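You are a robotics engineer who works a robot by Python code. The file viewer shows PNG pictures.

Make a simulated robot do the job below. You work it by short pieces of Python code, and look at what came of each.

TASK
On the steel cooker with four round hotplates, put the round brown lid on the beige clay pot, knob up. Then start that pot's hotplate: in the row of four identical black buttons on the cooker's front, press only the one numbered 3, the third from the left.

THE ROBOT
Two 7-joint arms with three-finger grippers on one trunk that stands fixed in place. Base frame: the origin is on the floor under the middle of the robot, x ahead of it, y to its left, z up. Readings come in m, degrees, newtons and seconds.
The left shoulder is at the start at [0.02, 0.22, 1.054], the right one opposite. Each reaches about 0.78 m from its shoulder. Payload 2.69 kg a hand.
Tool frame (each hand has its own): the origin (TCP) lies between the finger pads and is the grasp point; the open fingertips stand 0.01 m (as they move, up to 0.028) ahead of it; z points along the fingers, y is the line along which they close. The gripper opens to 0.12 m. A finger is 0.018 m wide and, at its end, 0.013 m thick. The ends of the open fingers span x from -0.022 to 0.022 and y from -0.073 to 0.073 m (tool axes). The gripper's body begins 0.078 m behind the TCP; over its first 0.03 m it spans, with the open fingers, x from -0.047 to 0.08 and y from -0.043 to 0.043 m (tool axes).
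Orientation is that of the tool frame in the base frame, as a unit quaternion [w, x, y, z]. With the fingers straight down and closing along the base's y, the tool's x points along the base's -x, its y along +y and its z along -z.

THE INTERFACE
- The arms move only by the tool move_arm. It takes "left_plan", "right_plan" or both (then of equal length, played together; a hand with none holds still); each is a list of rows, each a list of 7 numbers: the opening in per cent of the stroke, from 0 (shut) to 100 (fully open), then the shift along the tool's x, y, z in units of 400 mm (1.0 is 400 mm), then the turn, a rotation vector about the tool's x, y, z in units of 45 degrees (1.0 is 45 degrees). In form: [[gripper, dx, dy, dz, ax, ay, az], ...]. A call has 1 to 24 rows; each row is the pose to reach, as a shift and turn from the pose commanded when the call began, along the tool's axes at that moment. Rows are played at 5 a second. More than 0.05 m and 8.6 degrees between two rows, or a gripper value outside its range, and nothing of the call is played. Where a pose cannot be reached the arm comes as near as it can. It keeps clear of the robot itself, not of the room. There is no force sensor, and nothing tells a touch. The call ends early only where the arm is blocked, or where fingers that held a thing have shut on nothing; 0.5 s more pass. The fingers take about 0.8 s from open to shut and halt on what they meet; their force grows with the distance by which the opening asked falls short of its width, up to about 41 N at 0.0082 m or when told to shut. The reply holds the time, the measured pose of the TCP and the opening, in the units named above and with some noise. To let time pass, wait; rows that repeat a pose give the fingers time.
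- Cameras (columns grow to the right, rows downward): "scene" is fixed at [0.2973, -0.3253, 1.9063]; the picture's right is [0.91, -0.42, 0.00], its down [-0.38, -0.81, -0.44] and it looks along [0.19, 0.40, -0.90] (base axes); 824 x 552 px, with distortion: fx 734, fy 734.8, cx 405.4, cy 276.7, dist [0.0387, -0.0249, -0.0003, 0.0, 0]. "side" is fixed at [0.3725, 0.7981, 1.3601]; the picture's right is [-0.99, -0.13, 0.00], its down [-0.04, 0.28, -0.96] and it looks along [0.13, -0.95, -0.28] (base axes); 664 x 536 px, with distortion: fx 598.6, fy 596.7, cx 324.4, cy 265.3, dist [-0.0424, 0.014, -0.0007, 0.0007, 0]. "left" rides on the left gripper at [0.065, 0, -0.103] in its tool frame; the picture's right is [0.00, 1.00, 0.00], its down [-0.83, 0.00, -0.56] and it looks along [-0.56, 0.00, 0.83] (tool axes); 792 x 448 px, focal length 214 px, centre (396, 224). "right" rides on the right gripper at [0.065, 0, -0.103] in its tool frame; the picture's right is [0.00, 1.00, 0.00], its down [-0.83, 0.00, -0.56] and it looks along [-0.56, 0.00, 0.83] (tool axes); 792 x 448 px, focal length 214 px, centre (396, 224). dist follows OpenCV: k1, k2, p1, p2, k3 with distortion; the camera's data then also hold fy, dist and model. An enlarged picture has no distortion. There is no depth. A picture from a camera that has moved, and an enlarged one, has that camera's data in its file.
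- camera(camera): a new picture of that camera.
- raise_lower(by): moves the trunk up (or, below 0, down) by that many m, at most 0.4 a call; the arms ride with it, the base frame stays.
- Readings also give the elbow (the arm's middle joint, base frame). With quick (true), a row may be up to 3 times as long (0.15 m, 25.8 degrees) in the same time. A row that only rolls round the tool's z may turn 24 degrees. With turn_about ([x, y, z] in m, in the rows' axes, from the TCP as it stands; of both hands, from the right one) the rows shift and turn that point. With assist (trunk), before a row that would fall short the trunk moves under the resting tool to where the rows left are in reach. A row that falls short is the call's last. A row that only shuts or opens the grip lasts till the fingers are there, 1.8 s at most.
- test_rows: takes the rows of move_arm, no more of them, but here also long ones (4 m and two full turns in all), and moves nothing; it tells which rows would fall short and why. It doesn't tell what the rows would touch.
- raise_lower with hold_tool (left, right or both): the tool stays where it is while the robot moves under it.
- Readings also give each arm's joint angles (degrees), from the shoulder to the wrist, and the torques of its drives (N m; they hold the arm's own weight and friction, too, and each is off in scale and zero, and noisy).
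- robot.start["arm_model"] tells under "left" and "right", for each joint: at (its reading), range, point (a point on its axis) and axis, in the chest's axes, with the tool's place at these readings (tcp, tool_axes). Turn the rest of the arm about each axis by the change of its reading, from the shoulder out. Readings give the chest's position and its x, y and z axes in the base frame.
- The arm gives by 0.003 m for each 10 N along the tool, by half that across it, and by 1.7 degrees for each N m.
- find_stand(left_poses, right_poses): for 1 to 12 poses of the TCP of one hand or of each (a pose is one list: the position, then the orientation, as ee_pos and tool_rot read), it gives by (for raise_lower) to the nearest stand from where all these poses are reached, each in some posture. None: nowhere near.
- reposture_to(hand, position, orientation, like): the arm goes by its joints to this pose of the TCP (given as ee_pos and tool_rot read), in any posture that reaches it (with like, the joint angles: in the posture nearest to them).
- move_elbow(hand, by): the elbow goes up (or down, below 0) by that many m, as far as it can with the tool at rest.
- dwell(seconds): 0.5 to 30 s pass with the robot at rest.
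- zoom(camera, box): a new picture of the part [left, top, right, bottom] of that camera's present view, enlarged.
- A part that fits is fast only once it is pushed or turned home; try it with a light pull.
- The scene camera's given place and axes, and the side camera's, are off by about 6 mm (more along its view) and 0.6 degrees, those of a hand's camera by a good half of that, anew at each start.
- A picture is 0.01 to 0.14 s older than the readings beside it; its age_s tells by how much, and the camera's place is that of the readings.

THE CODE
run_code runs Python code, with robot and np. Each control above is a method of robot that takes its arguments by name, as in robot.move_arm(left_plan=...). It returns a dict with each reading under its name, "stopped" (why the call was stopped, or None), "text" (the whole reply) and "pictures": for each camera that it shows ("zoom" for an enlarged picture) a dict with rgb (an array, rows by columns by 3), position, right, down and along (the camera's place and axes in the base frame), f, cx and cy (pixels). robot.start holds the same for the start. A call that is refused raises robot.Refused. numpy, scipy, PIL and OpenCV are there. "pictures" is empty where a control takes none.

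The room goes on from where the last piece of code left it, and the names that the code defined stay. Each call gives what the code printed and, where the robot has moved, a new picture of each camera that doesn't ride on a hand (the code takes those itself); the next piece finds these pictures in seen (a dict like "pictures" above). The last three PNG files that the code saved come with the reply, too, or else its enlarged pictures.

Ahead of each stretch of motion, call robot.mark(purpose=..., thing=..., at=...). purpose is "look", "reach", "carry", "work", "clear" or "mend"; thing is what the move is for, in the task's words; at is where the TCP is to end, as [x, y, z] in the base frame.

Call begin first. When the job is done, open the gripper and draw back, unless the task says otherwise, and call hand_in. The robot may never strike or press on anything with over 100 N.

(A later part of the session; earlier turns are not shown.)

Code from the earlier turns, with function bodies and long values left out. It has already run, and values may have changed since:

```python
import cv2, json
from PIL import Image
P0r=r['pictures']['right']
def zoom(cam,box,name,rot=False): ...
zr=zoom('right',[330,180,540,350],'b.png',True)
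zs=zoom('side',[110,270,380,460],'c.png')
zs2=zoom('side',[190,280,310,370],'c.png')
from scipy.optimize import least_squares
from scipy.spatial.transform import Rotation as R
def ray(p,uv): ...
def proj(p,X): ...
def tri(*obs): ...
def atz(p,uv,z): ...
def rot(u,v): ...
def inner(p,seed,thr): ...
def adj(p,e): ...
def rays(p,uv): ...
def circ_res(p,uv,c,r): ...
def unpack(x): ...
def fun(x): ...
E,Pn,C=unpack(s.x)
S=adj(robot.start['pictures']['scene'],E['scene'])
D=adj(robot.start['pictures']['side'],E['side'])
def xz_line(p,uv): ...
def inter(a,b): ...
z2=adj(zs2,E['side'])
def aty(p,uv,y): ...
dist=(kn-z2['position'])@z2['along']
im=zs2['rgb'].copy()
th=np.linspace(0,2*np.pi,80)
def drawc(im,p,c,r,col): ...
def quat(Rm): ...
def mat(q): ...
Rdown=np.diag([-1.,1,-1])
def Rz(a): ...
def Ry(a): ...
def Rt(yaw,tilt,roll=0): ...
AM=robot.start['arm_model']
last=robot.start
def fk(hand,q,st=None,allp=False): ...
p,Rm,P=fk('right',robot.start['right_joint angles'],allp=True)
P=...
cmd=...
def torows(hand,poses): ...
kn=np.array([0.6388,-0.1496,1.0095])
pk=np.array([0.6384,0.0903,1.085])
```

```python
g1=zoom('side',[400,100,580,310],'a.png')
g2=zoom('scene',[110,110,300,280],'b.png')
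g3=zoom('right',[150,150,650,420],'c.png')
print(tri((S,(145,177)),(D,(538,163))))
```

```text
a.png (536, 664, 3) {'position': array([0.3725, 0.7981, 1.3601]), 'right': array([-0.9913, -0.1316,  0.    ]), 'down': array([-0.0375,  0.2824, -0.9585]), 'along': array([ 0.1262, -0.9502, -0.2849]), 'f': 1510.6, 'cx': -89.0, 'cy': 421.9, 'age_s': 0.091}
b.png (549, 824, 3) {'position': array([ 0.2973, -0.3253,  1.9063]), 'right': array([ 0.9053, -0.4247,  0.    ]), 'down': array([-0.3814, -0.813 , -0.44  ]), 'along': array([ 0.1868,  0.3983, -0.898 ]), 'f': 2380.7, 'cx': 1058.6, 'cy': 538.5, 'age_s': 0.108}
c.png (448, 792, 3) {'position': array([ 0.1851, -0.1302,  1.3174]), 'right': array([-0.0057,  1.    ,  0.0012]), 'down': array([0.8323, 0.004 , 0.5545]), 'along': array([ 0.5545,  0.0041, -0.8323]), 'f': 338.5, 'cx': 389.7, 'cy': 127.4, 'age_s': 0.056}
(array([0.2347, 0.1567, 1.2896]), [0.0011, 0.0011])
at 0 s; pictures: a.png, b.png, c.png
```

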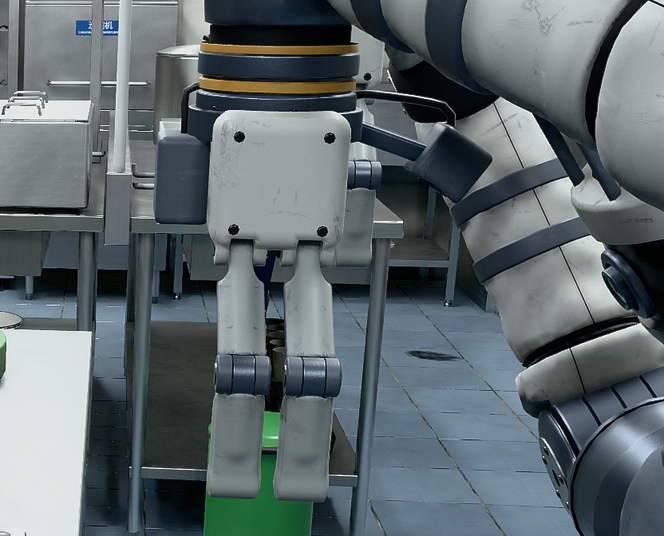

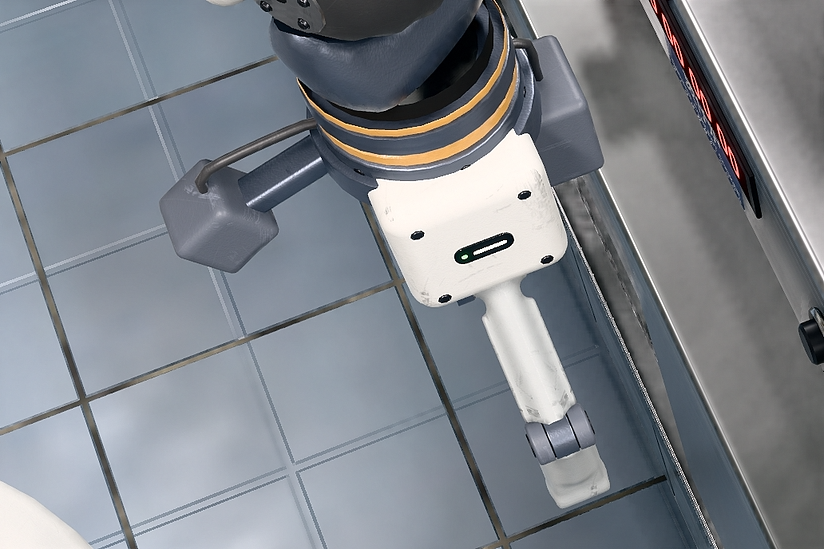

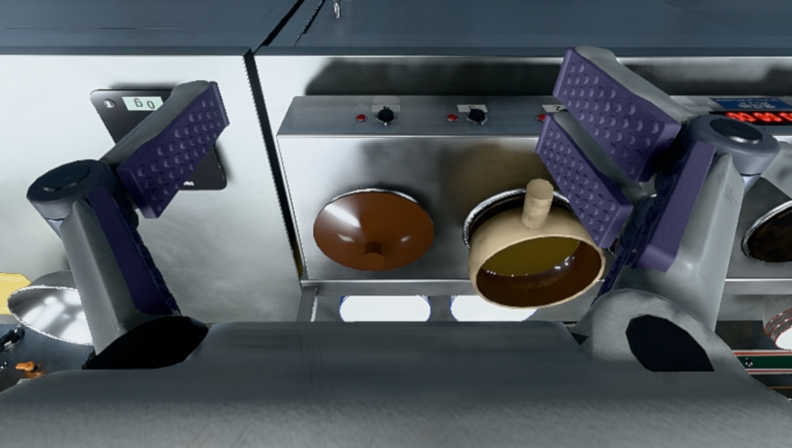

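```python
from scipy.spatial.transform import Slerp
def ease(n):
    t=np.arange(1,n+1)/n
    return 0.5*t+0.5*(1-np.cos(np.pi*t))/2
def line(hand,p1,R1,g0,g1,n,start=None):
    p0,R0=start or cmd[hand];sl=Slerp([0,1],R.from_matrix([R0,R1]))
    return [(g0+(g1-g0)*s,p0+(np.array(p1)-p0)*s,sl(min(s,1)).as_matrix()) for s in ease(n)]
def go(hand,poses,**kw):
    global last
    r=robot.move_arm(**{hand+'_plan':torows(hand,poses)},**kw)
    last=r;cmd[hand]=(np.array(poses[-1][1]),poses[-1][2])
    print(r['text']);print('stopped',r['stopped'],'err',np.array(r[hand+'_ee_pos'])-cmd[hand][0],np.degrees(R.from_matrix(mat(r[hand+'_tool_rot'])@cmd[hand][1].T).as_rotvec()))
    return r
TILT=50
Rg=Rt(15,TILT)
pre=kn-0.062*Rg[:,2]-0.002*Rg[:,0]
poses=line('right',pre,Rg,100,52,14)
print(pre,robot.test_rows(right_plan=torows('right',poses))['text'])
robot.mark(purpose='reach',thing='knob of the round brown lid',at=list(map(float,kn-0.018*Rg[:,2])))
r=go('right',poses)
print(r['pictures'].keys())
h1=robot.camera(camera='right')['pictures']['right'];Image.fromarray(h1['rgb']).save('a.png')
s1=zoom('side',[200,230,350,350],'b.png')
c1=zoom('scene',[490,300,680,470],'c.png')
```

```text
[ 0.5942 -0.1616  1.0509] every row is in reach
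clock: 3.5
left_ee_pos: [0.3073, 0.1538, 1.1724]
left_tool_rot: [0.0, -0.002, 1.0, 0.0]
left_gripper_width: 0.12
left_joint angles: [167.8, 30.1, 67.5, 85.9, -37.0, -107.9, 53.2]
left_joint torques: [7.07, -0.89, 2.84, -3.41, -0.19, -0.12, 0.09]
left_elbow: [0.1446, 0.3429, 1.2894]
right_ee_pos: [0.5942, -0.1609, 1.0473]
right_tool_rot: [0.42, -0.119, 0.898, 0.056]
right_gripper_width: 0.0609
right_joint angles: [137.9, 38.6, 65.9, 91.0, -96.1, -48.1, 44.4]
right_joint torques: [16.01, -3.12, 7.99, -2.33, -0.53, 0.79, 0.1]
right_elbow: [0.2278, -0.3809, 1.1823]
right joints allow a turn about the tool's z of: [130.0, -210.0]
trunk travel left (down, up): [-0.416, 0.022]
chest position: [0.0001, 0.0006, 1.0594]
chest axes: [[0.9727, 0.0, -0.2322], [0.0, 1.0, 0.0], [0.2322, 0.0, 0.9727]]
stopped None err [ 0.      0.0007 -0.0036] [ 0.0695 -0.1224  0.1138]
dict_keys([])
b.png (536, 664, 3) {'position': array([0.3725, 0.7981, 1.3601]), 'right': array([-0.9913, -0.1316,  0.    ]), 'down': array([-0.0375,  0.2824, -0.9585]), 'along': array([ 0.1262, -0.9502, -0.2849]), 'f': 2642.0, 'cx': 550.8, 'cy': 158.2, 'age_s': 0.091}
c.png (549, 824, 3) {'position': array([ 0.2973, -0.3253,  1.9063]), 'right': array([ 0.9053, -0.4247,  0.    ]), 'down': array([-0.3814, -0.813 , -0.44  ]), 'along': array([ 0.1868,  0.3983, -0.898 ]), 'f': 2380.7, 'cx': -167.9, 'cy': -75.3, 'age_s': 0.108}
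at 4 s; pictures: scene, side, a.png, b.png, c.png
```

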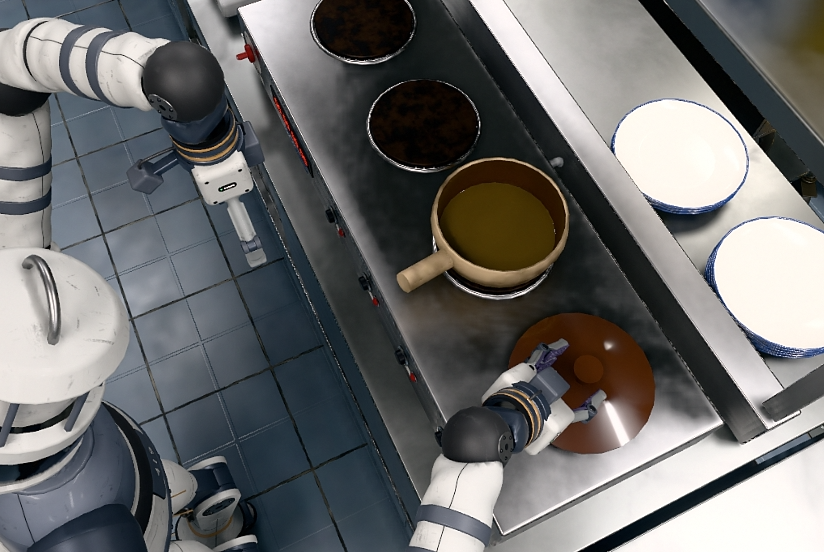

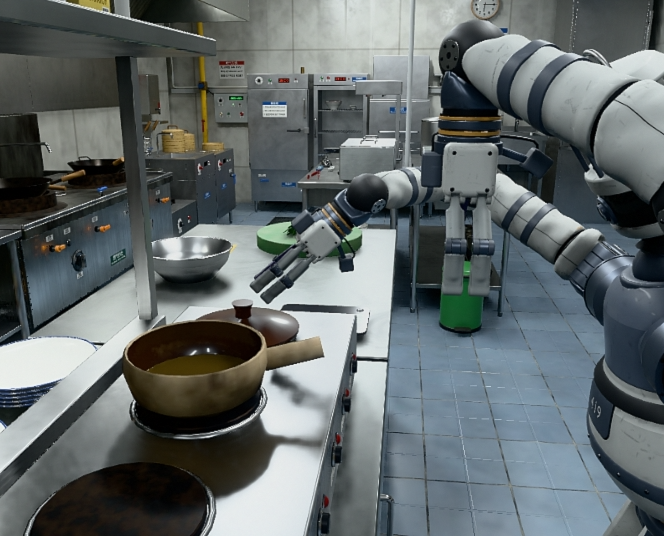

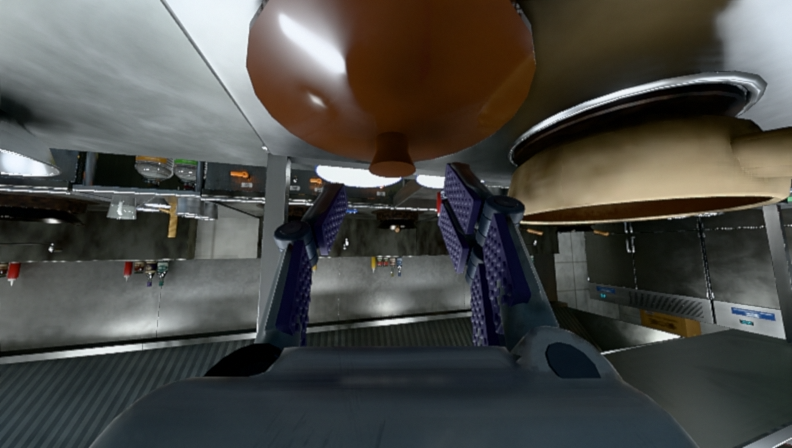

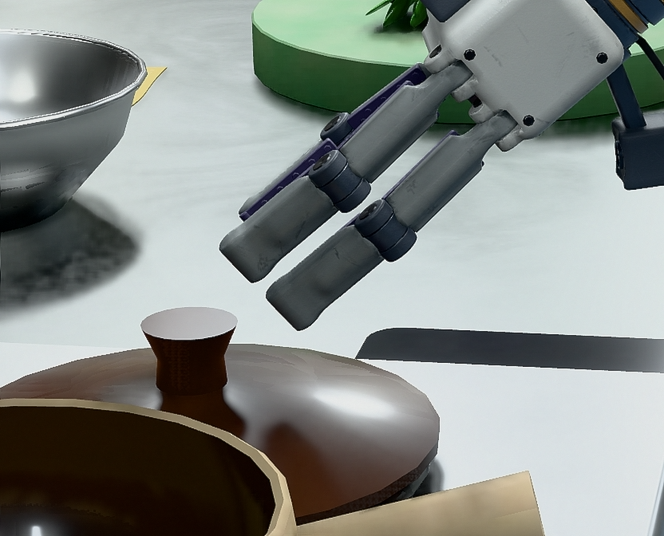

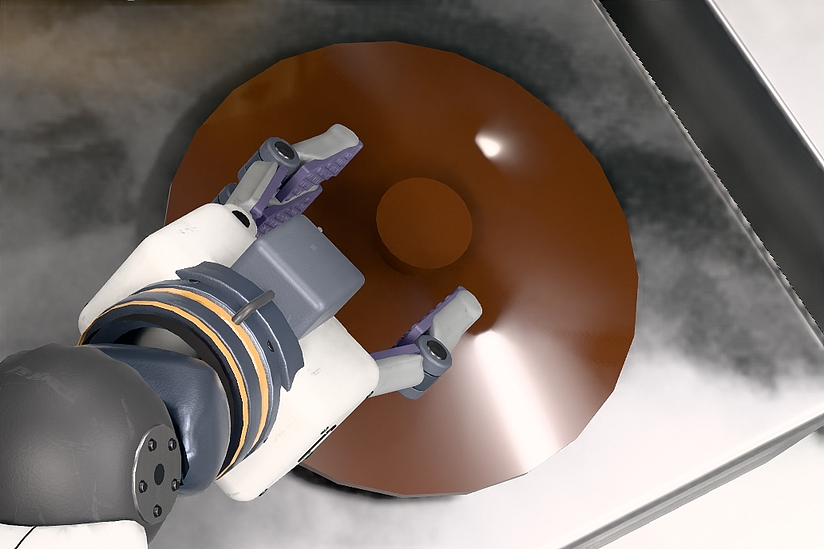

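```python
hz=zoom('right',[300,110,500,260],'c.png',True)
pm=np.array(last['right_ee_pos']);Rm=mat(last['right_tool_rot'])
print('fk',fk('right',last['right_joint angles'])[0],'meas',pm)
print('cam in tool',Rm.T@(hz['position']-pm),Rm.T@hz['along'],Rm.T@hz['right'])
R0=mat(robot.start['right_tool_rot']);print('cam in tool start',R0.T@(P0r['position']-robot.start['right_ee_pos']),R0.T@P0r['along'],R0.T@P0r['right'])
def fingers(im,p,pm,Rm,w,zt=0.027):
    for sy,xs in((1,(0.004,0.022)),(1,(-0.022,-0.004)),(-1,(-0.009,0.009))):
        for yy,col in((w/2,(0,255,0)),(w/2+0.013,(255,255,0))):
            X=np.array([[xs[0],sy*yy,zt-0.03],[xs[0],sy*yy,zt],[xs[1],sy*yy,zt],[xs[1],sy*yy,zt-0.03]])@Rm.T+pm
            cv2.polylines(im,[np.round(proj(p,X)).astype(np.int32)],False,col,1)
def handE(Rm):
    e=E['right'];M=Rm@R0.T;return np.r_[M@e[:3],M@e[3:]]
for nm,p,e,fl in(('a.png',s1,E['side'],0),('b.png',c1,E['scene'],0),('c.png',hz,handE(Rm),1)):
    im=p['rgb'].copy();q=adj(p,e);fingers(im,q,pm,Rm,0.0609)
    drawc(im,q,kn,0.0185,(0,255,255));drawc(im,q,kn-[0,0,0.0245],0.0135,(0,255,255))
    Image.fromarray(im[::-1,::-1] if fl else im).save(nm)
```

```text
c.png (448, 792, 3) {'position': array([ 0.4781, -0.192 ,  1.0646]), 'right': array([-0.2599,  0.9656, -0.002 ]), 'down': array([0.1054, 0.0305, 0.994 ]), 'along': array([ 0.9599,  0.2581, -0.1096]), 'f': 638.3, 'cx': 384.1, 'cy': 340.5, 'age_s': 0.056}
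fk [ 0.5937 -0.1599  1.048 ] meas [ 0.5942 -0.1609  1.0473]
cam in tool [ 0.0638  0.0003 -0.1033] [-0.553  -0.0012  0.8332] [0.0015 1.     0.0023]
cam in tool start [ 0.0644 -0.002  -0.1024] [-0.5545  0.0058  0.8323] [ 0.0057  1.     -0.0032]
at 4 s; pictures: a.png, b.png, c.png
```

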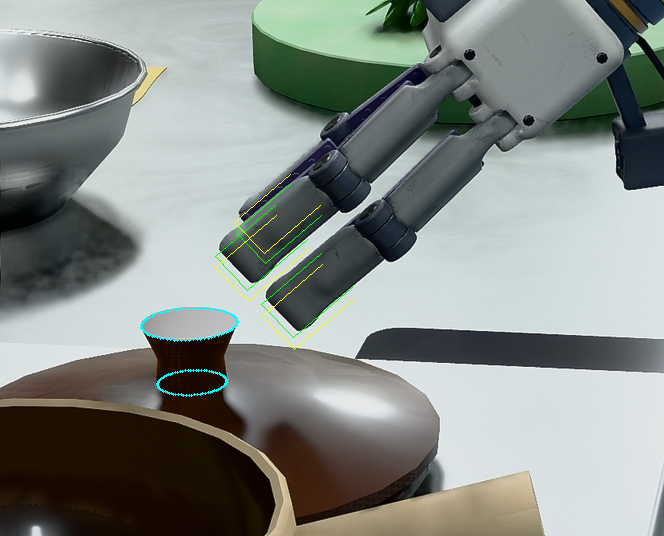

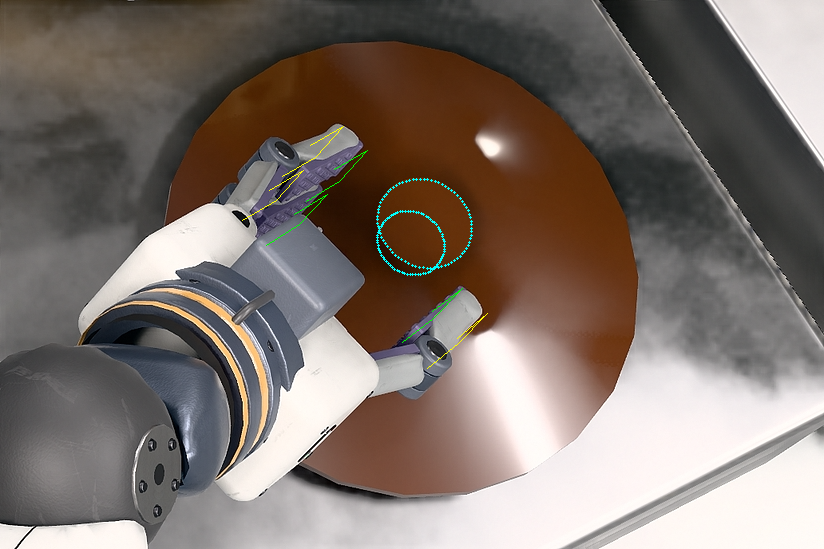

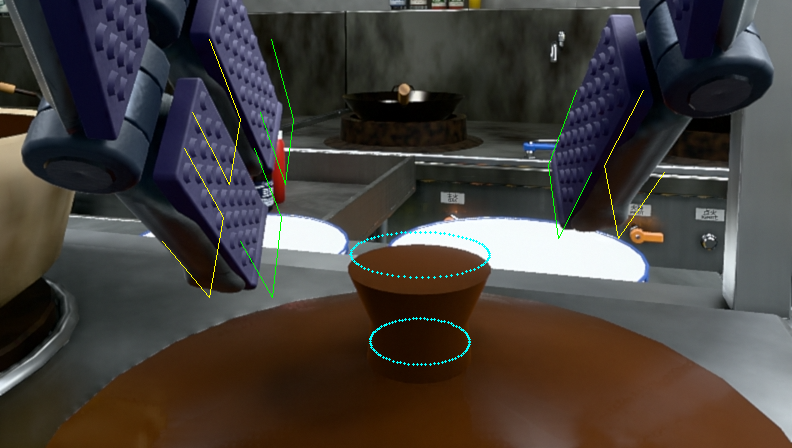

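```python
off=np.array([0.0005,-0.0015,-0.003])
kn2=kn+off
cmd['right']=(0.5*(pm+fk('right',last['right_joint angles'])[0]),Rg)
pg=kn2-0.018*Rg[:,2]
robot.mark(purpose='reach',thing='knob of the round brown lid',at=list(map(float,pg)))
r=go('right',line('right',pg,Rg,52,46,5))
hz=zoom('right',[300,130,500,280],'a.png',True)
s1=zoom('side',[200,250,320,350],'b.png')
c1=zoom('scene',[520,320,640,420],'c.png')
```

```text
clock: 4.9
left_ee_pos: [0.3073, 0.1536, 1.1724]
left_tool_rot: [0.0, -0.001, 1.0, 0.0]
left_gripper_width: 0.12
left_joint angles: [167.8, 30.1, 67.5, 85.9, -37.0, -107.9, 53.2]
left_joint torques: [7.32, -0.65, 2.89, -3.6, -0.15, -0.16, 0.09]
left_elbow: [0.1446, 0.3429, 1.2894]
right_ee_pos: [0.6271, -0.1561, 1.0198]
right_tool_rot: [0.417, -0.117, 0.9, 0.056]
right_gripper_width: 0.0563
right_joint angles: [132.8, 34.1, 64.8, 82.8, -95.7, -43.8, 41.8]
right_joint torques: [16.26, -3.03, 7.57, -2.2, -0.58, 1.0, 0.15]
right_elbow: [0.2475, -0.3622, 1.1704]
right joints allow a turn about the tool's z of: [130.0, -210.0]
trunk travel left (down, up): [-0.416, 0.022]
chest position: [0.0002, 0.0005, 1.0594]
chest axes: [[0.9726, 0.0, -0.2324], [0.0, 1.0, 0.0001], [0.2324, -0.0001, 0.9726]]
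stopped None err [ 0.0011 -0.0014  0.0017] [ 0.1122  0.2951 -0.1002]
a.png (448, 792, 3) {'position': array([ 0.5102, -0.1884,  1.0386]), 'right': array([-0.2585,  0.966 , -0.0013]), 'down': array([0.1072, 0.03  , 0.9938]), 'along': array([ 0.9601,  0.2568, -0.1113]), 'f': 638.3, 'cx': 384.1, 'cy': 280.7, 'age_s': 0.043}
b.png (536, 664, 3) {'position': array([0.3725, 0.7981, 1.3601]), 'right': array([-0.9913, -0.1316,  0.    ]), 'down': array([-0.0375,  0.2824, -0.9585]), 'along': array([ 0.1262, -0.9502, -0.2849]), 'f': 3190.2, 'cx': 676.2, 'cy': 81.9, 'age_s': 0.111}
c.png (549, 824, 3) {'position': array([ 0.2973, -0.3253,  1.9063]), 'right': array([ 0.9053, -0.4247,  0.    ]), 'down': array([-0.3814, -0.813 , -0.44  ]), 'along': array([ 0.1868,  0.3983, -0.898 ]), 'f': 4042.3, 'cx': -546.6, 'cy': -237.6, 'age_s': 0.061}
at 5 s; pictures: scene, side, a.png, b.png, c.png
```

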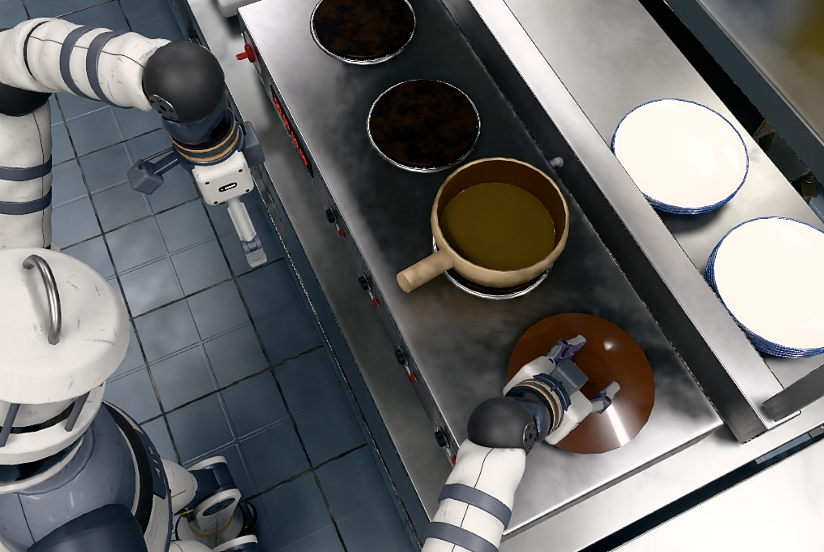

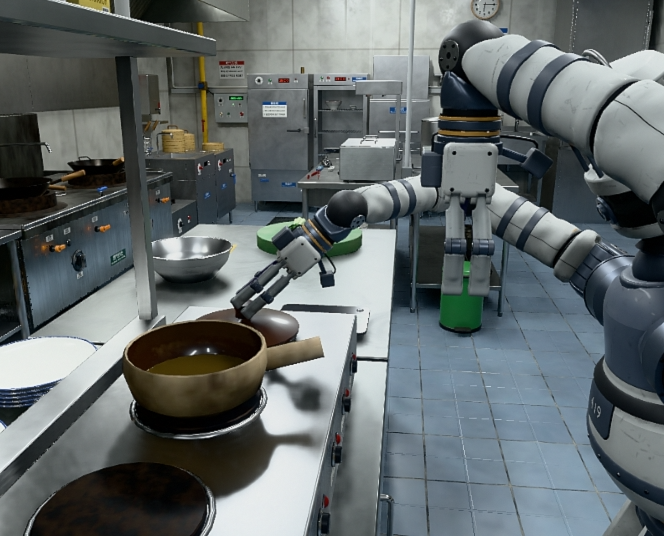

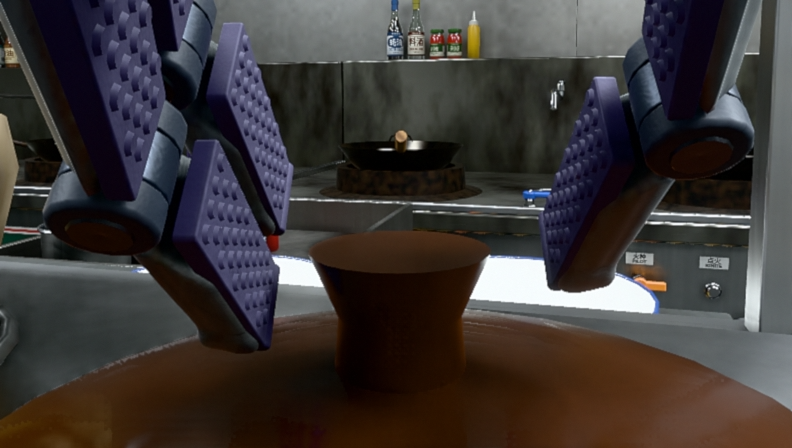

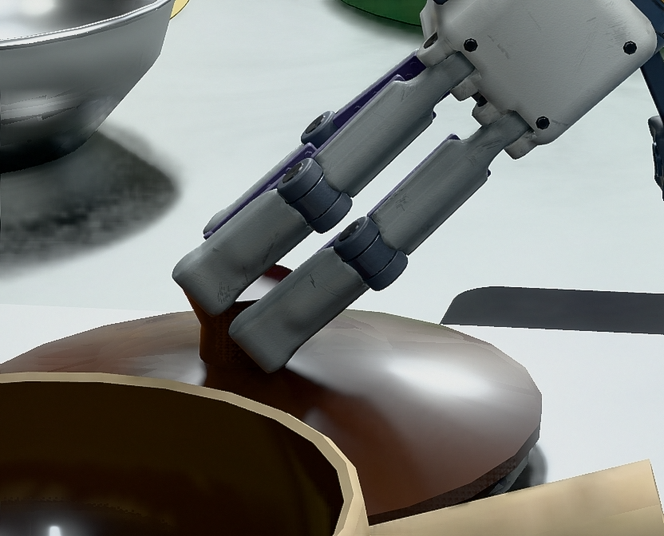

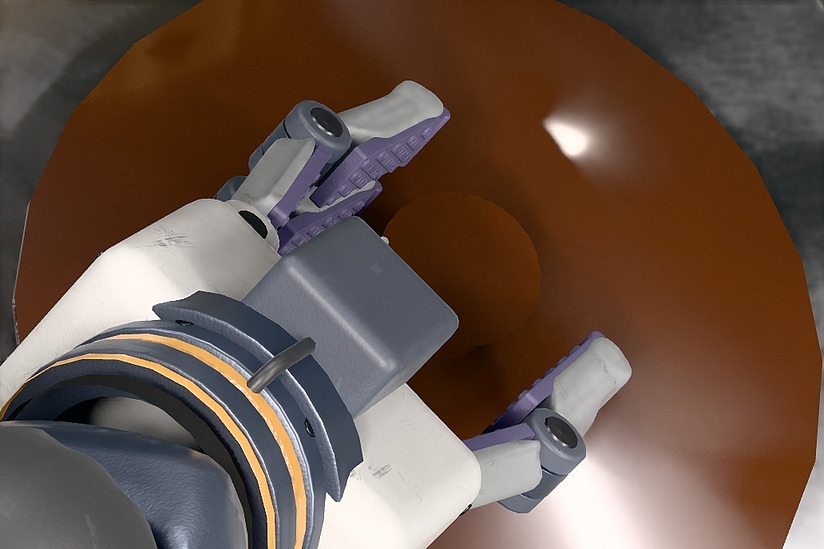

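```python
def toolcam(p):
    a=np.radians(33.8)
    return dict(p,position=np.array([0.065,0,-0.103]),right=np.array([0,1.,0]),down=np.array([-np.cos(a),0,-np.sin(a)]),along=np.array([-np.sin(a),0,np.cos(a)]))
pad=[((0.004,1,0),(216,143)),((0.022,1,0),(198,243)),((0.022,1,1),(269,349)),((0.004,1,1),(279,268)),
((-0.022,1,0),(245,24)),((-0.004,1,0),(227,98)),((-0.004,1,1),(285,231)),((-0.022,1,1),(292,166)),
((-0.009,-1,0),(596,79)),((0.009,-1,0),(609,163)),((0.009,-1,1),(552,289)),((-0.009,-1,1),(541,218))]
tc=toolcam(hz)
def f2(x):
    q=adj(tc,x[:6]);res=list(x[:3]/0.002)+list(np.degrees(x[3:6])/0.3)
    for (a,sy,t),uv in pad: res+=list((proj(q,[a,sy*x[8],x[6+t]])[0]-rot(*uv))/2)
    res+=list(circ_res3(q,[rot(*a) for a in[(308,251),(490,250),(399,274),(399,231),(340,267),(460,267)]],x[9:12],0.0188))
    return np.array(res)
def circ_res3(q,uv,c,r):
    qq=dict(q,**{a:Rg@q[a] for a in('position','right','down','along')})
    return circ_res(qq,uv,Rg@c,r)
s2=least_squares(f2,np.r_[np.zeros(6),-0.015,0.025,0.028,0,0,0.018],x_scale=0.01)
print(s2.cost,s2.x[:3],np.degrees(s2.x[3:6]),s2.x[6:9],'knob in tool',s2.x[9:])
print(s2.fun)
pm=np.array(last['right_ee_pos']);Rm=mat(last['right_tool_rot']);print(Rm.T@(kn2-pm), fk('right',last['right_joint angles'])[0])
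for nm,p,e in(('a.png',s1,E['side']),('b.png',c1,E['scene'])):
    im=p['rgb'].copy();q=adj(p,e+np.r_[off,0,0,0]);fingers(im,q,pm,Rm,0.0563,0.025)
    drawc(im,q,kn2,0.0188,(0,255,255));drawc(im,q,kn2-[0,0,0.0245],0.0135,(0,255,255))
    Image.fromarray(im).save(nm)
```

```text
27.768636070277932 [-0.002  -0.0004 -0.    ] [-0.6077  0.2282 -0.3455] [-0.0219  0.0263  0.0301] knob in tool [0.0034 0.0029 0.0178]
[-1.0214 -0.1932 -0.     -2.0258  0.7608 -1.1516 -2.5123  1.8285 -0.9204
  0.4734  1.5504  0.0748  1.3169  0.059  -0.0727  0.8038 -1.075  -0.973
  2.2213 -2.2308  1.4435 -1.6398  2.0402  1.4784 -0.5918 -1.2146 -0.5491
 -0.3074 -1.3386  0.8968 -0.4918 -0.2724 -0.6156  1.5165  1.3526  0.3826]
[0.0017 0.0017 0.0186] [ 0.6265 -0.1556  1.0201]
at 5 s; pictures: a.png, b.png
```

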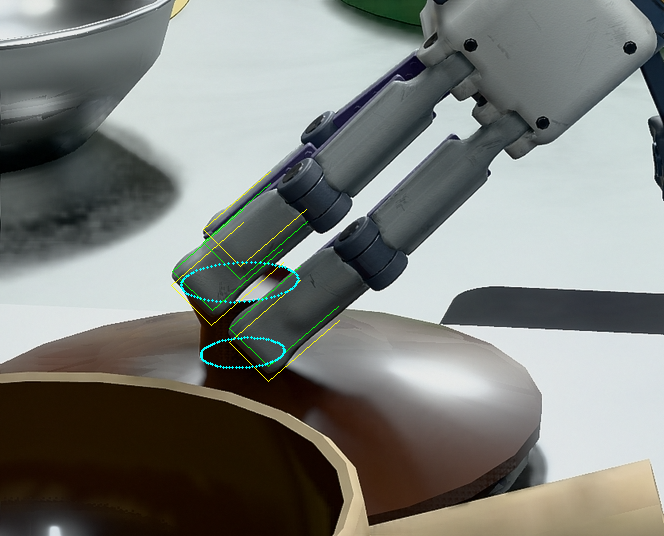

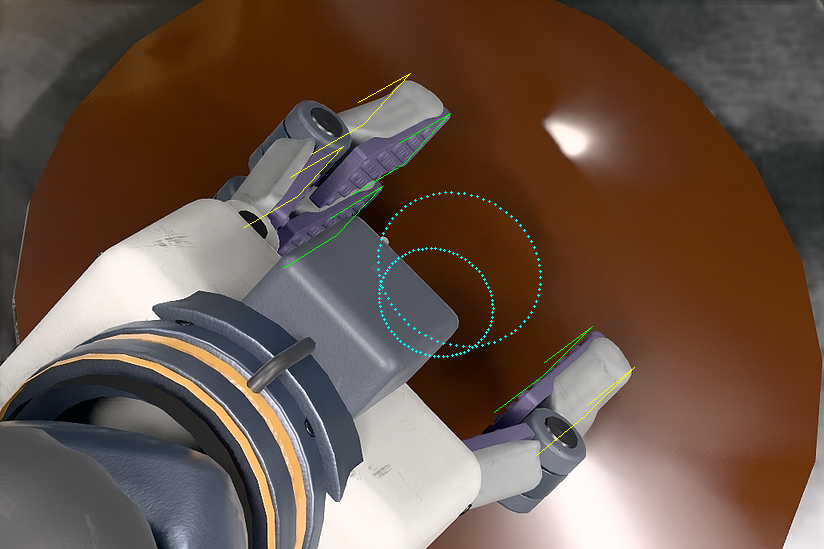

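```python
pg2=cmd['right'][0]+Rg@np.array([0.001,0.002,0.0035])
robot.mark(purpose='reach',thing='knob of the round brown lid',at=list(map(float,pg2)))
r=go('right',[(40,pg2,Rg),(0,pg2,Rg)])
hz=zoom('right',[300,130,500,280],'a.png',True)
s1=zoom('side',[200,250,320,350],'b.png')
c1=zoom('scene',[490,300,680,470],'c.png')
hg=robot.camera(camera='right')['pictures']['right']
grasp=last
```

```text
clock: 6.5
left_ee_pos: [0.3073, 0.1537, 1.1724]
left_tool_rot: [0.0, -0.001, 1.0, 0.0]
left_gripper_width: 0.12
left_joint angles: [167.8, 30.1, 67.5, 85.9, -37.0, -107.9, 53.2]
left_joint torques: [7.2, -0.82, 2.81, -3.39, -0.18, -0.1, 0.08]
left_elbow: [0.1446, 0.3429, 1.2894]
right_ee_pos: [0.6289, -0.1533, 1.0172]
right_tool_rot: [0.419, -0.116, 0.899, 0.056]
right_gripper_width: 0.0364
right_joint angles: [132.5, 33.7, 64.5, 82.9, -96.6, -43.2, 42.9]
right_joint torques: [16.74, -2.44, 7.72, -2.05, -0.68, 0.91, -0.03]
right_elbow: [0.2483, -0.3622, 1.1679]
right joints allow a turn about the tool's z of: [130.0, -210.0]
trunk travel left (down, up): [-0.416, 0.022]
chest position: [0.0001, 0.0006, 1.0594]
chest axes: [[0.9727, 0.0, -0.2322], [0.0, 1.0, 0.0], [0.2322, 0.0, 0.9727]]
stopped None err [ 0.0015 -0.0011  0.0021] [ 0.1936  0.0475 -0.2023]
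a.png (448, 792, 3) {'position': array([ 0.5119, -0.1853,  1.0344]), 'right': array([-0.259 ,  0.9659, -0.0004]), 'down': array([0.1028, 0.0279, 0.9943]), 'along': array([ 0.9604,  0.2574, -0.1065]), 'f': 638.3, 'cx': 384.1, 'cy': 280.7, 'age_s': 0.035}
b.png (536, 664, 3) {'position': array([0.3725, 0.7981, 1.3601]), 'right': array([-0.9913, -0.1316,  0.    ]), 'down': array([-0.0375,  0.2824, -0.9585]), 'along': array([ 0.1262, -0.9502, -0.2849]), 'f': 3190.2, 'cx': 676.2, 'cy': 81.9, 'age_s': 0.104}
c.png (549, 824, 3) {'position': array([ 0.2973, -0.3253,  1.9063]), 'right': array([ 0.9053, -0.4247,  0.    ]), 'down': array([-0.3814, -0.813 , -0.44  ]), 'along': array([ 0.1868,  0.3983, -0.898 ]), 'f': 2380.7, 'cx': -167.9, 'cy': -75.3, 'age_s': 0.054}
at 7 s; pictures: scene, side, a.png, b.png, c.png
```

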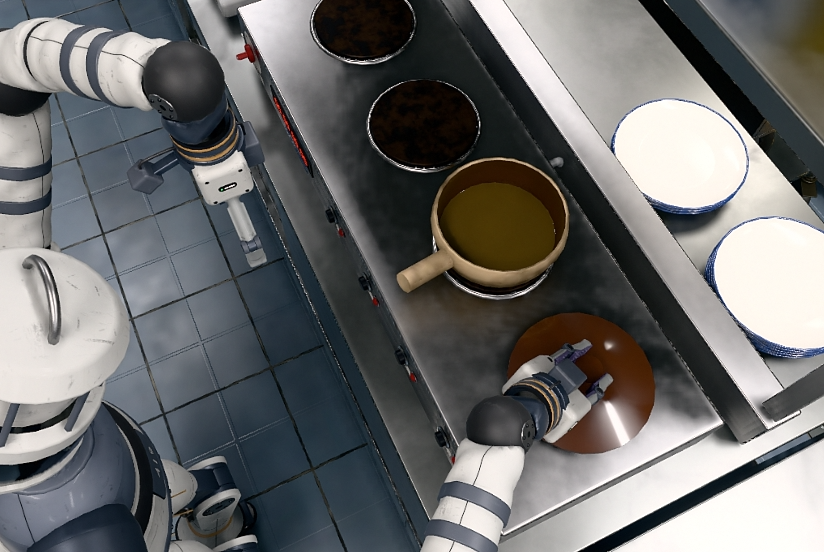

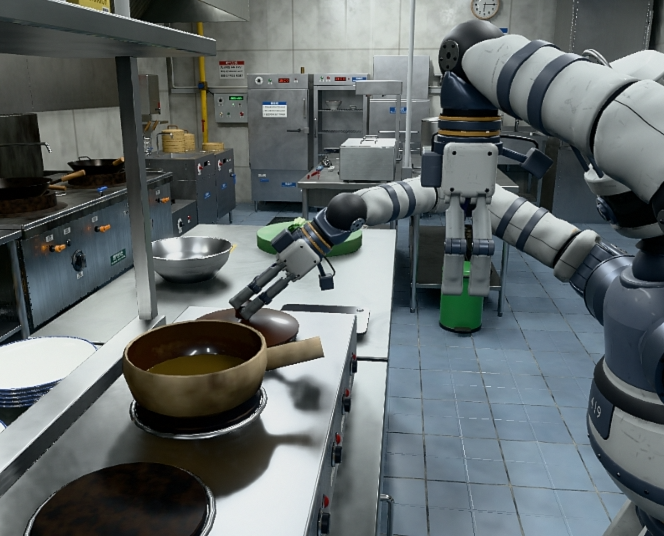

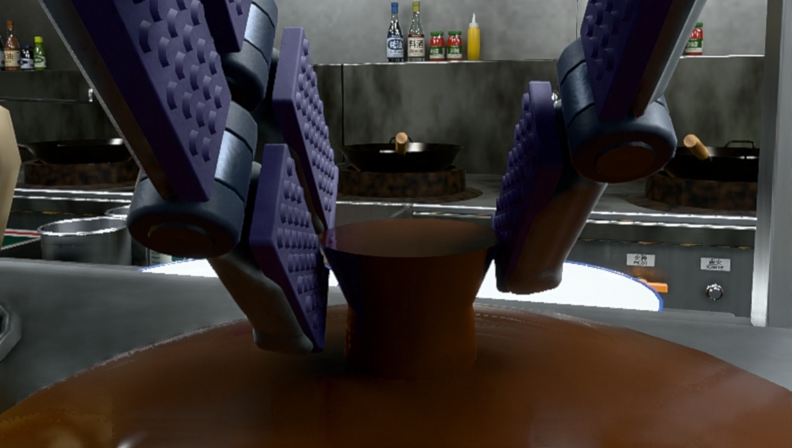

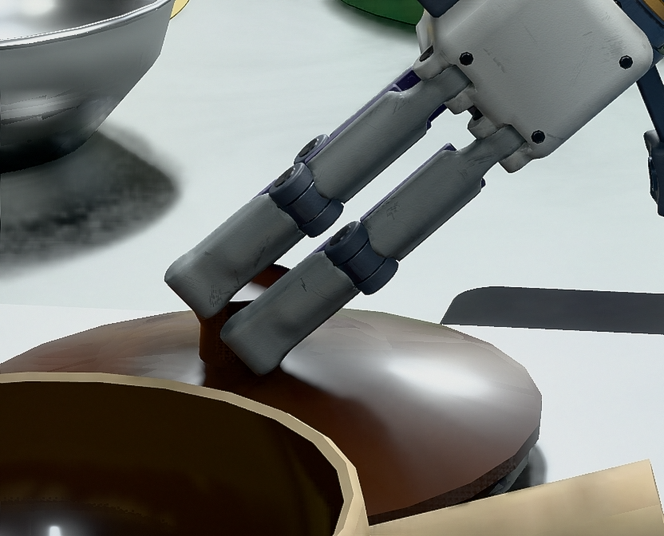

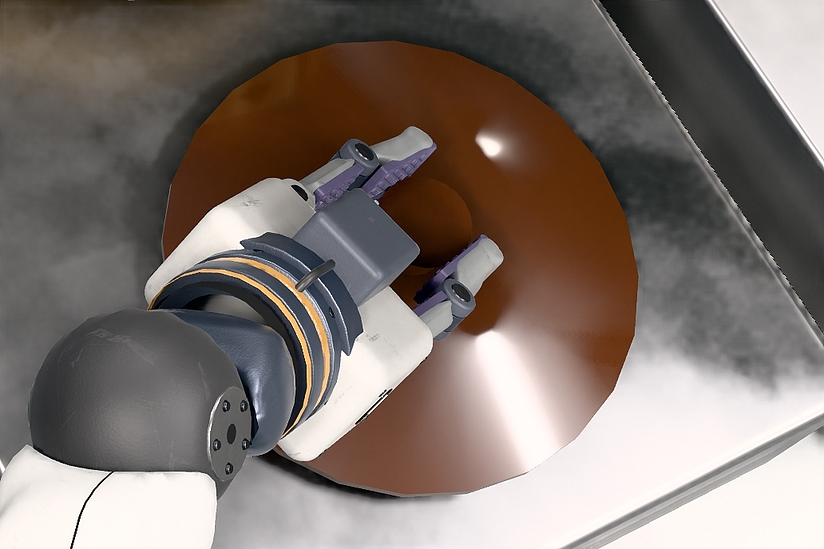

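```python
dvec=C['rim'][:3]-C['lid'][:3];dvec[2]=0
ktool=np.array([0.002,0,0.0145])
kc=pg2+Rg@ktool   # knob top in commanded coordinates
Rp=Rt(27,TILT)
pplace=kc+dvec+[0,0,0.076]-Rp@ktool
robot.mark(purpose='carry',thing='round brown lid onto the beige clay pot',at=list(map(float,pplace)))
poses=[(0,pg2+[0,y,z],Rg) for y,z in[(0,0.004),(0,0.014),(0,0.03),(0.001,0.05),(0.003,0.071),(0.007,0.089),(0.012,0.101),(0.018,0.107)]]
r=go('right',poses)
hz=zoom('right',[300,130,500,280],'a.png',True)
s1=zoom('side',[110,220,350,420],'b.png')
l1=zoom('left',[200,240,440,375],'c.png',True)
```

```text
clock: 8.6
left_ee_pos: [0.3075, 0.1537, 1.1723]
left_tool_rot: [0.0, -0.001, 1.0, 0.0]
left_gripper_width: 0.12
left_joint angles: [167.8, 30.1, 67.5, 85.9, -37.0, -107.9, 53.2]
left_joint torques: [7.6, -0.52, 2.82, -3.41, -0.16, -0.1, 0.09]
left_elbow: [0.1446, 0.3429, 1.2894]
right_ee_pos: [0.6282, -0.1346, 1.1261]
right_tool_rot: [0.419, -0.118, 0.898, 0.054]
right_gripper_width: 0.0364
right_joint angles: [139.2, 26.3, 70.8, 68.4, -82.7, -54.8, 29.9]
right_joint torques: [18.65, -1.08, 7.6, -2.69, -0.72, 1.48, 0.15]
right_elbow: [0.2474, -0.3246, 1.2065]
right joints allow a turn about the tool's z of: [140.0, -200.0]
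trunk travel left (down, up): [-0.416, 0.022]
chest position: [0.0002, 0.0006, 1.0595]
chest axes: [[0.9727, 0.0, -0.2319], [0.0, 1.0, 0.0], [0.2319, 0.0, 0.9727]]
stopped None err [ 0.0008 -0.0004  0.004 ] [-0.1021 -0.0402 -0.0789]
a.png (448, 792, 3) {'position': array([ 0.513 , -0.1662,  1.1429]), 'right': array([-0.2601,  0.9655, -0.0059]), 'down': array([0.1039, 0.034 , 0.994 ]), 'along': array([ 0.96  ,  0.2579, -0.1092]), 'f': 638.3, 'cx': 384.1, 'cy': 280.7, 'age_s': 0.025}
b.png (536, 664, 3) {'position': array([0.3725, 0.7981, 1.3601]), 'right': array([-0.9913, -0.1316,  0.    ]), 'down': array([-0.0375,  0.2824, -0.9585]), 'along': array([ 0.1262, -0.9502, -0.2849]), 'f': 1586.5, 'cx': 584.7, 'cy': 121.0, 'age_s': 0.06}
c.png (448, 792, 3) {'position': array([0.2415, 0.155 , 1.2765]), 'right': array([0.0028, 1.    , 0.0009]), 'down': array([ 0.8297, -0.0028,  0.5583]), 'along': array([ 0.5583, -0.0008, -0.8297]), 'f': 705.2, 'cx': 646.8, 'cy': -51.6, 'age_s': 0.041}
at 9 s; pictures: scene, side, a.png, b.png, c.png
```

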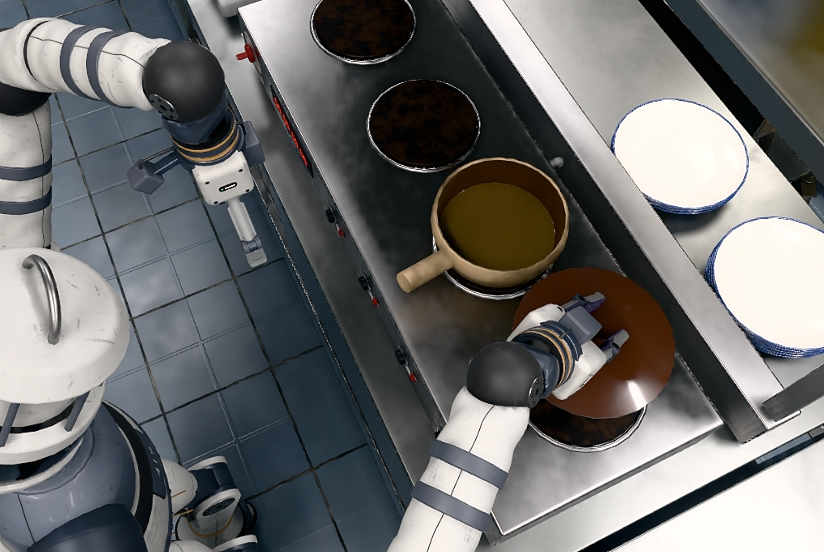

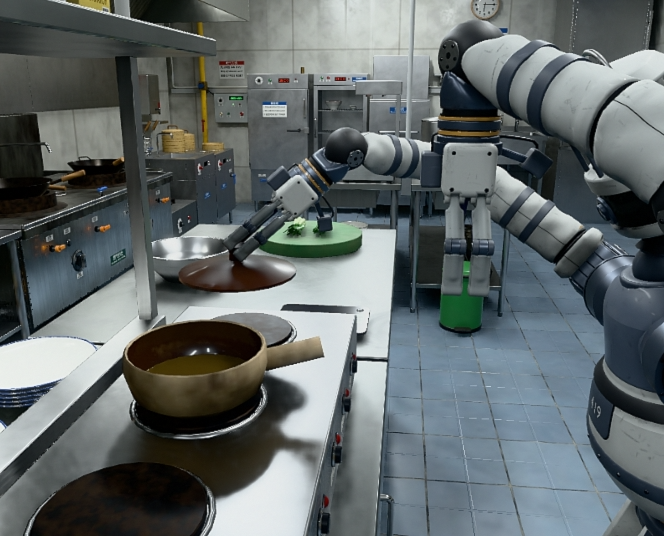

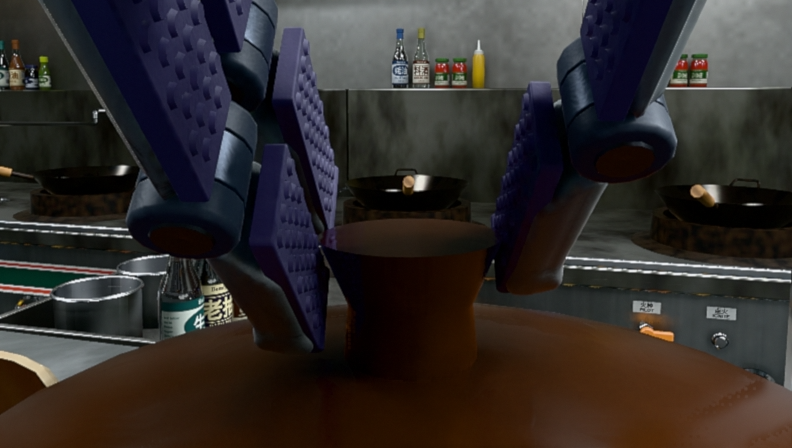

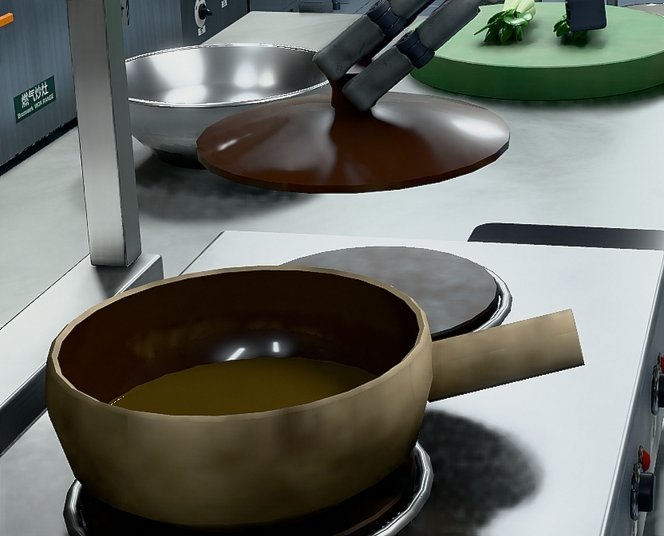

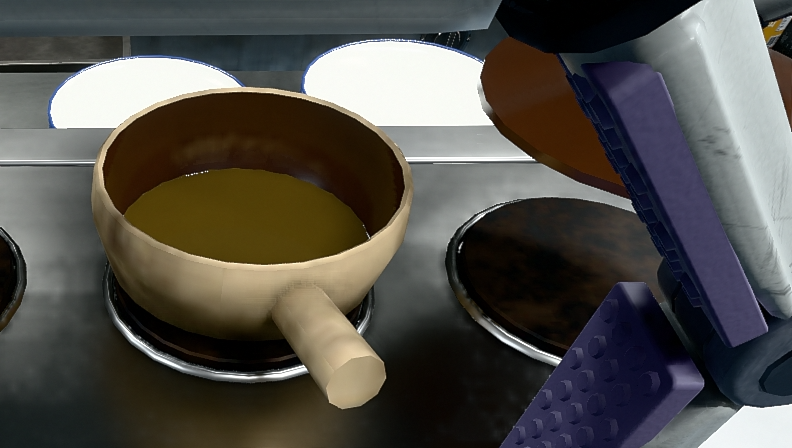

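```python
q=adj(s1,E['side'])
f3=lambda x:circ_res(q,[(282,265),(320,253),(380,246),(440,252),(480,266),(497,288),(480,313),(440,331)],np.array([x[0],-0.1496,x[1]]),x[2])
print('plate',least_squares(f3,[0.639,0.958,0.08],x_scale=0.01).x)
f3=lambda x:circ_res(q,[(199,160),(222,178),(270,190),(330,193),(390,189),(450,178),(495,160),(508,147)],np.array([x[0],-0.131,x[1]]),x[2])
print('lid lower edge now',least_squares(f3,[0.639,1.068,0.098],x_scale=0.01).x)
k0=cmd['right'][0]+Rg@ktool
k1=kc+dvec+[0,0,0.094]
poses=[]
for s_ in ease(11):
    Rm=Rt(15+12*s_,TILT);k=k0+(k1-k0)*s_;k[2]=k0[2]+(k1[2]-k0[2])*s_**4
    poses.append((0,k-Rm@ktool,Rm))
t=robot.test_rows(right_plan=torows('right',poses))['text'];print(t)
assert 'every row' in t
r=go('right',poses)
s1=zoom('side',[105,270,295,425],'a.png')
c1=zoom('scene',[385,130,625,300],'b.png')
l1=zoom('left',[280,255,460,365],'c.png',True)
```

```text
plate [0.6386 0.9597 0.0829]
lid lower edge now [0.6392 1.0677 0.0969]
every row is in reach
clock: 11.3
left_ee_pos: [0.3076, 0.154, 1.1722]
left_tool_rot: [0.0, -0.001, 1.0, 0.0]
left_gripper_width: 0.12
left_joint angles: [167.9, 30.0, 67.5, 85.8, -37.0, -108.0, 53.2]
left_joint torques: [7.42, -0.49, 2.86, -3.36, -0.16, -0.08, 0.08]
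left_elbow: [0.1443, 0.3426, 1.2925]
right_ee_pos: [0.6275, 0.0835, 1.1117]
right_tool_rot: [0.412, -0.21, 0.881, 0.097]
right_gripper_width: 0.0364
right_joint angles: [131.4, -6.9, 77.1, 37.9, -77.3, -54.7, 21.8]
right_joint torques: [19.54, 2.91, 4.55, -2.63, -0.55, 1.55, 0.15]
right_elbow: [0.2746, -0.1574, 1.1838]
right joints allow a turn about the tool's z of: [150.0, -190.0]
trunk travel left (down, up): [-0.416, 0.022]
chest position: [0.0006, 0.0009, 1.059]
chest axes: [[0.9722, -0.0001, -0.234], [0.0, 1.0, -0.0003], [0.234, 0.0002, 0.9722]]
stopped None err [-0.0002 -0.0022  0.0026] [-0.0647 -0.1419 -0.2426]
a.png (536, 664, 3) {'position': array([0.3725, 0.7981, 1.3601]), 'right': array([-0.9913, -0.1316,  0.    ]), 'down': array([-0.0375,  0.2824, -0.9585]), 'along': array([ 0.1262, -0.9502, -0.2849]), 'f': 2043.7, 'cx': 760.2, 'cy': -16.1, 'age_s': 0.098}
b.png (549, 824, 3) {'position': array([ 0.2973, -0.3253,  1.9063]), 'right': array([ 0.9053, -0.4247,  0.    ]), 'down': array([-0.3814, -0.813 , -0.44  ]), 'along': array([ 0.1868,  0.3983, -0.898 ]), 'f': 2378.4, 'cx': 90.4, 'cy': 473.9, 'age_s': 0.115}
c.png (448, 792, 3) {'position': array([0.2416, 0.1552, 1.2765]), 'right': array([0.0028, 1.    , 0.0012]), 'down': array([ 0.8297, -0.0029,  0.5584]), 'along': array([ 0.5584, -0.0006, -0.8297]), 'f': 870.4, 'cx': 501.9, 'cy': -126.3, 'age_s': 0.045}
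at 11 s; pictures: scene, side, a.png, b.png, c.png
```

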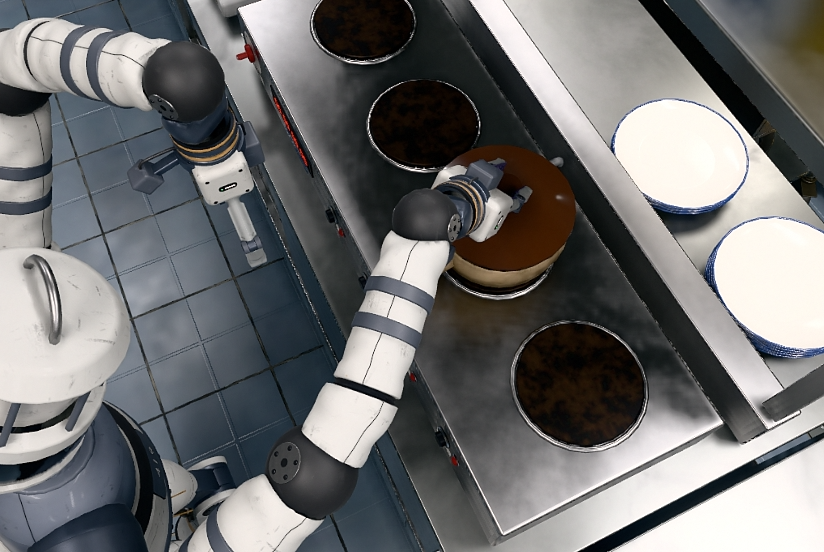

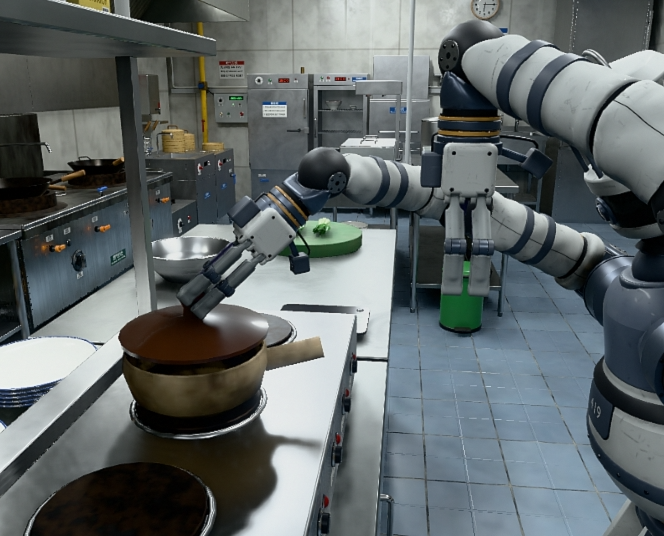

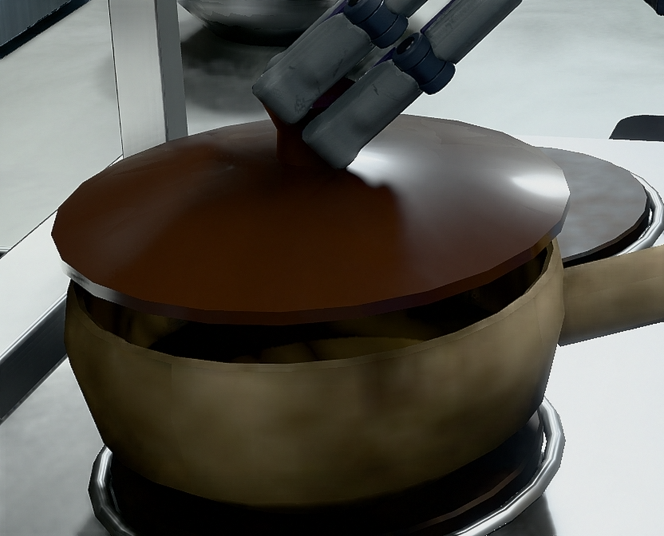

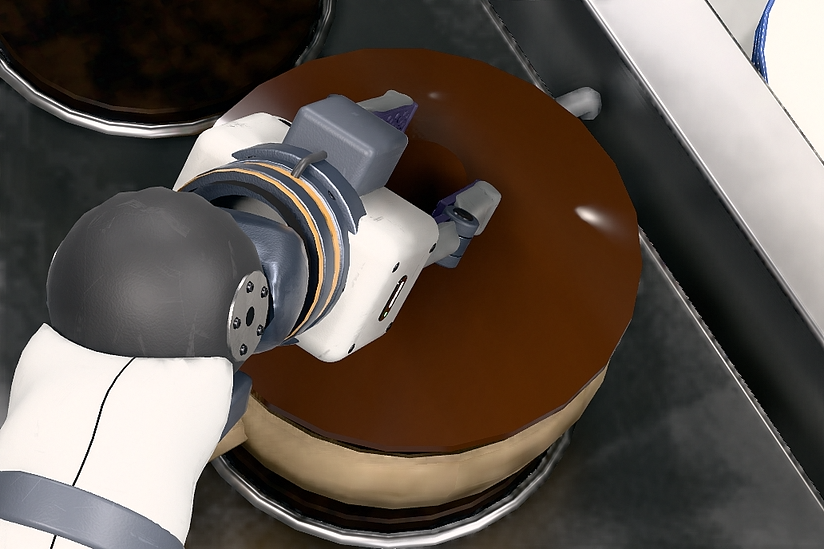

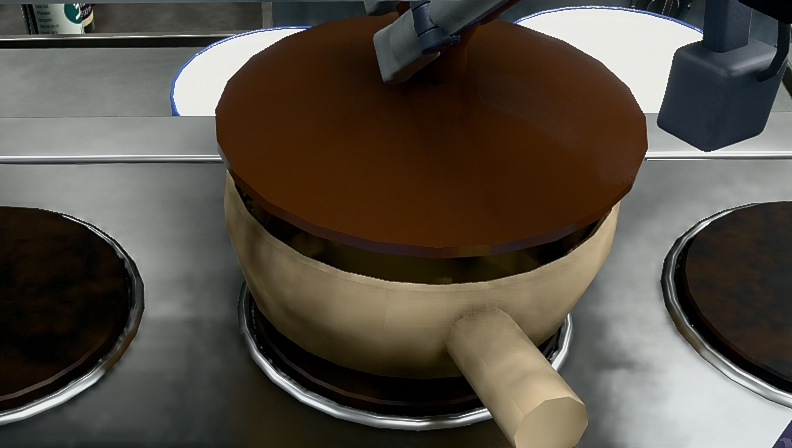

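```python
def circ_t(p,uv,c,r,tl):
    M=R.from_rotvec([tl[0],tl[1],0]).as_matrix().T
    qq=dict(p,**{a:M@p[a] for a in('position','right','down','along')})
    return circ_res(qq,uv,M@c,r)
qs,qc,ql=adj(s1,E['side']),adj(c1,E['scene']),adj(l1,E['left'])
obs=[(qc,[(301,66),(358,50),(416,48),(476,59),(531,83),(579,119),(615,164),(637,216),(642,270),(631,321),(254,94)],0.005),
 (qc,[(299,429),(359,450),(420,454),(480,444)],0),
 (qs,[(65,273),(98,296),(150,314),(215,323),(289,325),(364,317),(436,302),(494,281),(537,255)],0),
 (qs,[(51,234),(58,208),(82,182),(570,192),(559,168)],0.005),
 (ql,[rot(*a) for a in[(215,115),(228,81),(251,55),(648,145),(643,108),(623,77),(594,52)]],0.005),
 (ql,[rot(*a) for a in[(278,219),(339,244),(413,257),(490,255),(558,239),(607,214)]],0)]
def f4(x): return np.concatenate([circ_t(p,uv,x[:3]+[0,0,dz],0.0979,x[3:5]) for p,uv,dz in obs])
s4=least_squares(f4,[0.638,0.09,1.054,0,0],x_scale=0.01);print(s4.x[:3],np.degrees(s4.x[3:]),s4.x[:3]-C['rim'][:3],np.abs(s4.fun).max())
for nm,p in(('a.png',qs),('b.png',qc),('c.png',ql)):
    im=p['rgb'].copy();drawc(im,p,s4.x[:3],0.0979,(0,255,255));drawc(im,p,C['rim'][:3],0.088,(0,255,0));drawc(im,p,C['rim'][:3],0.0925,(255,0,0))
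    Image.fromarray(im).save(nm)
```

```text
[0.6379 0.0897 1.0547] [-0.6898 -0.4728] [-0.0005 -0.0006  0.0203] 4.469519343836417
at 11 s; pictures: a.png, b.png, c.png
```

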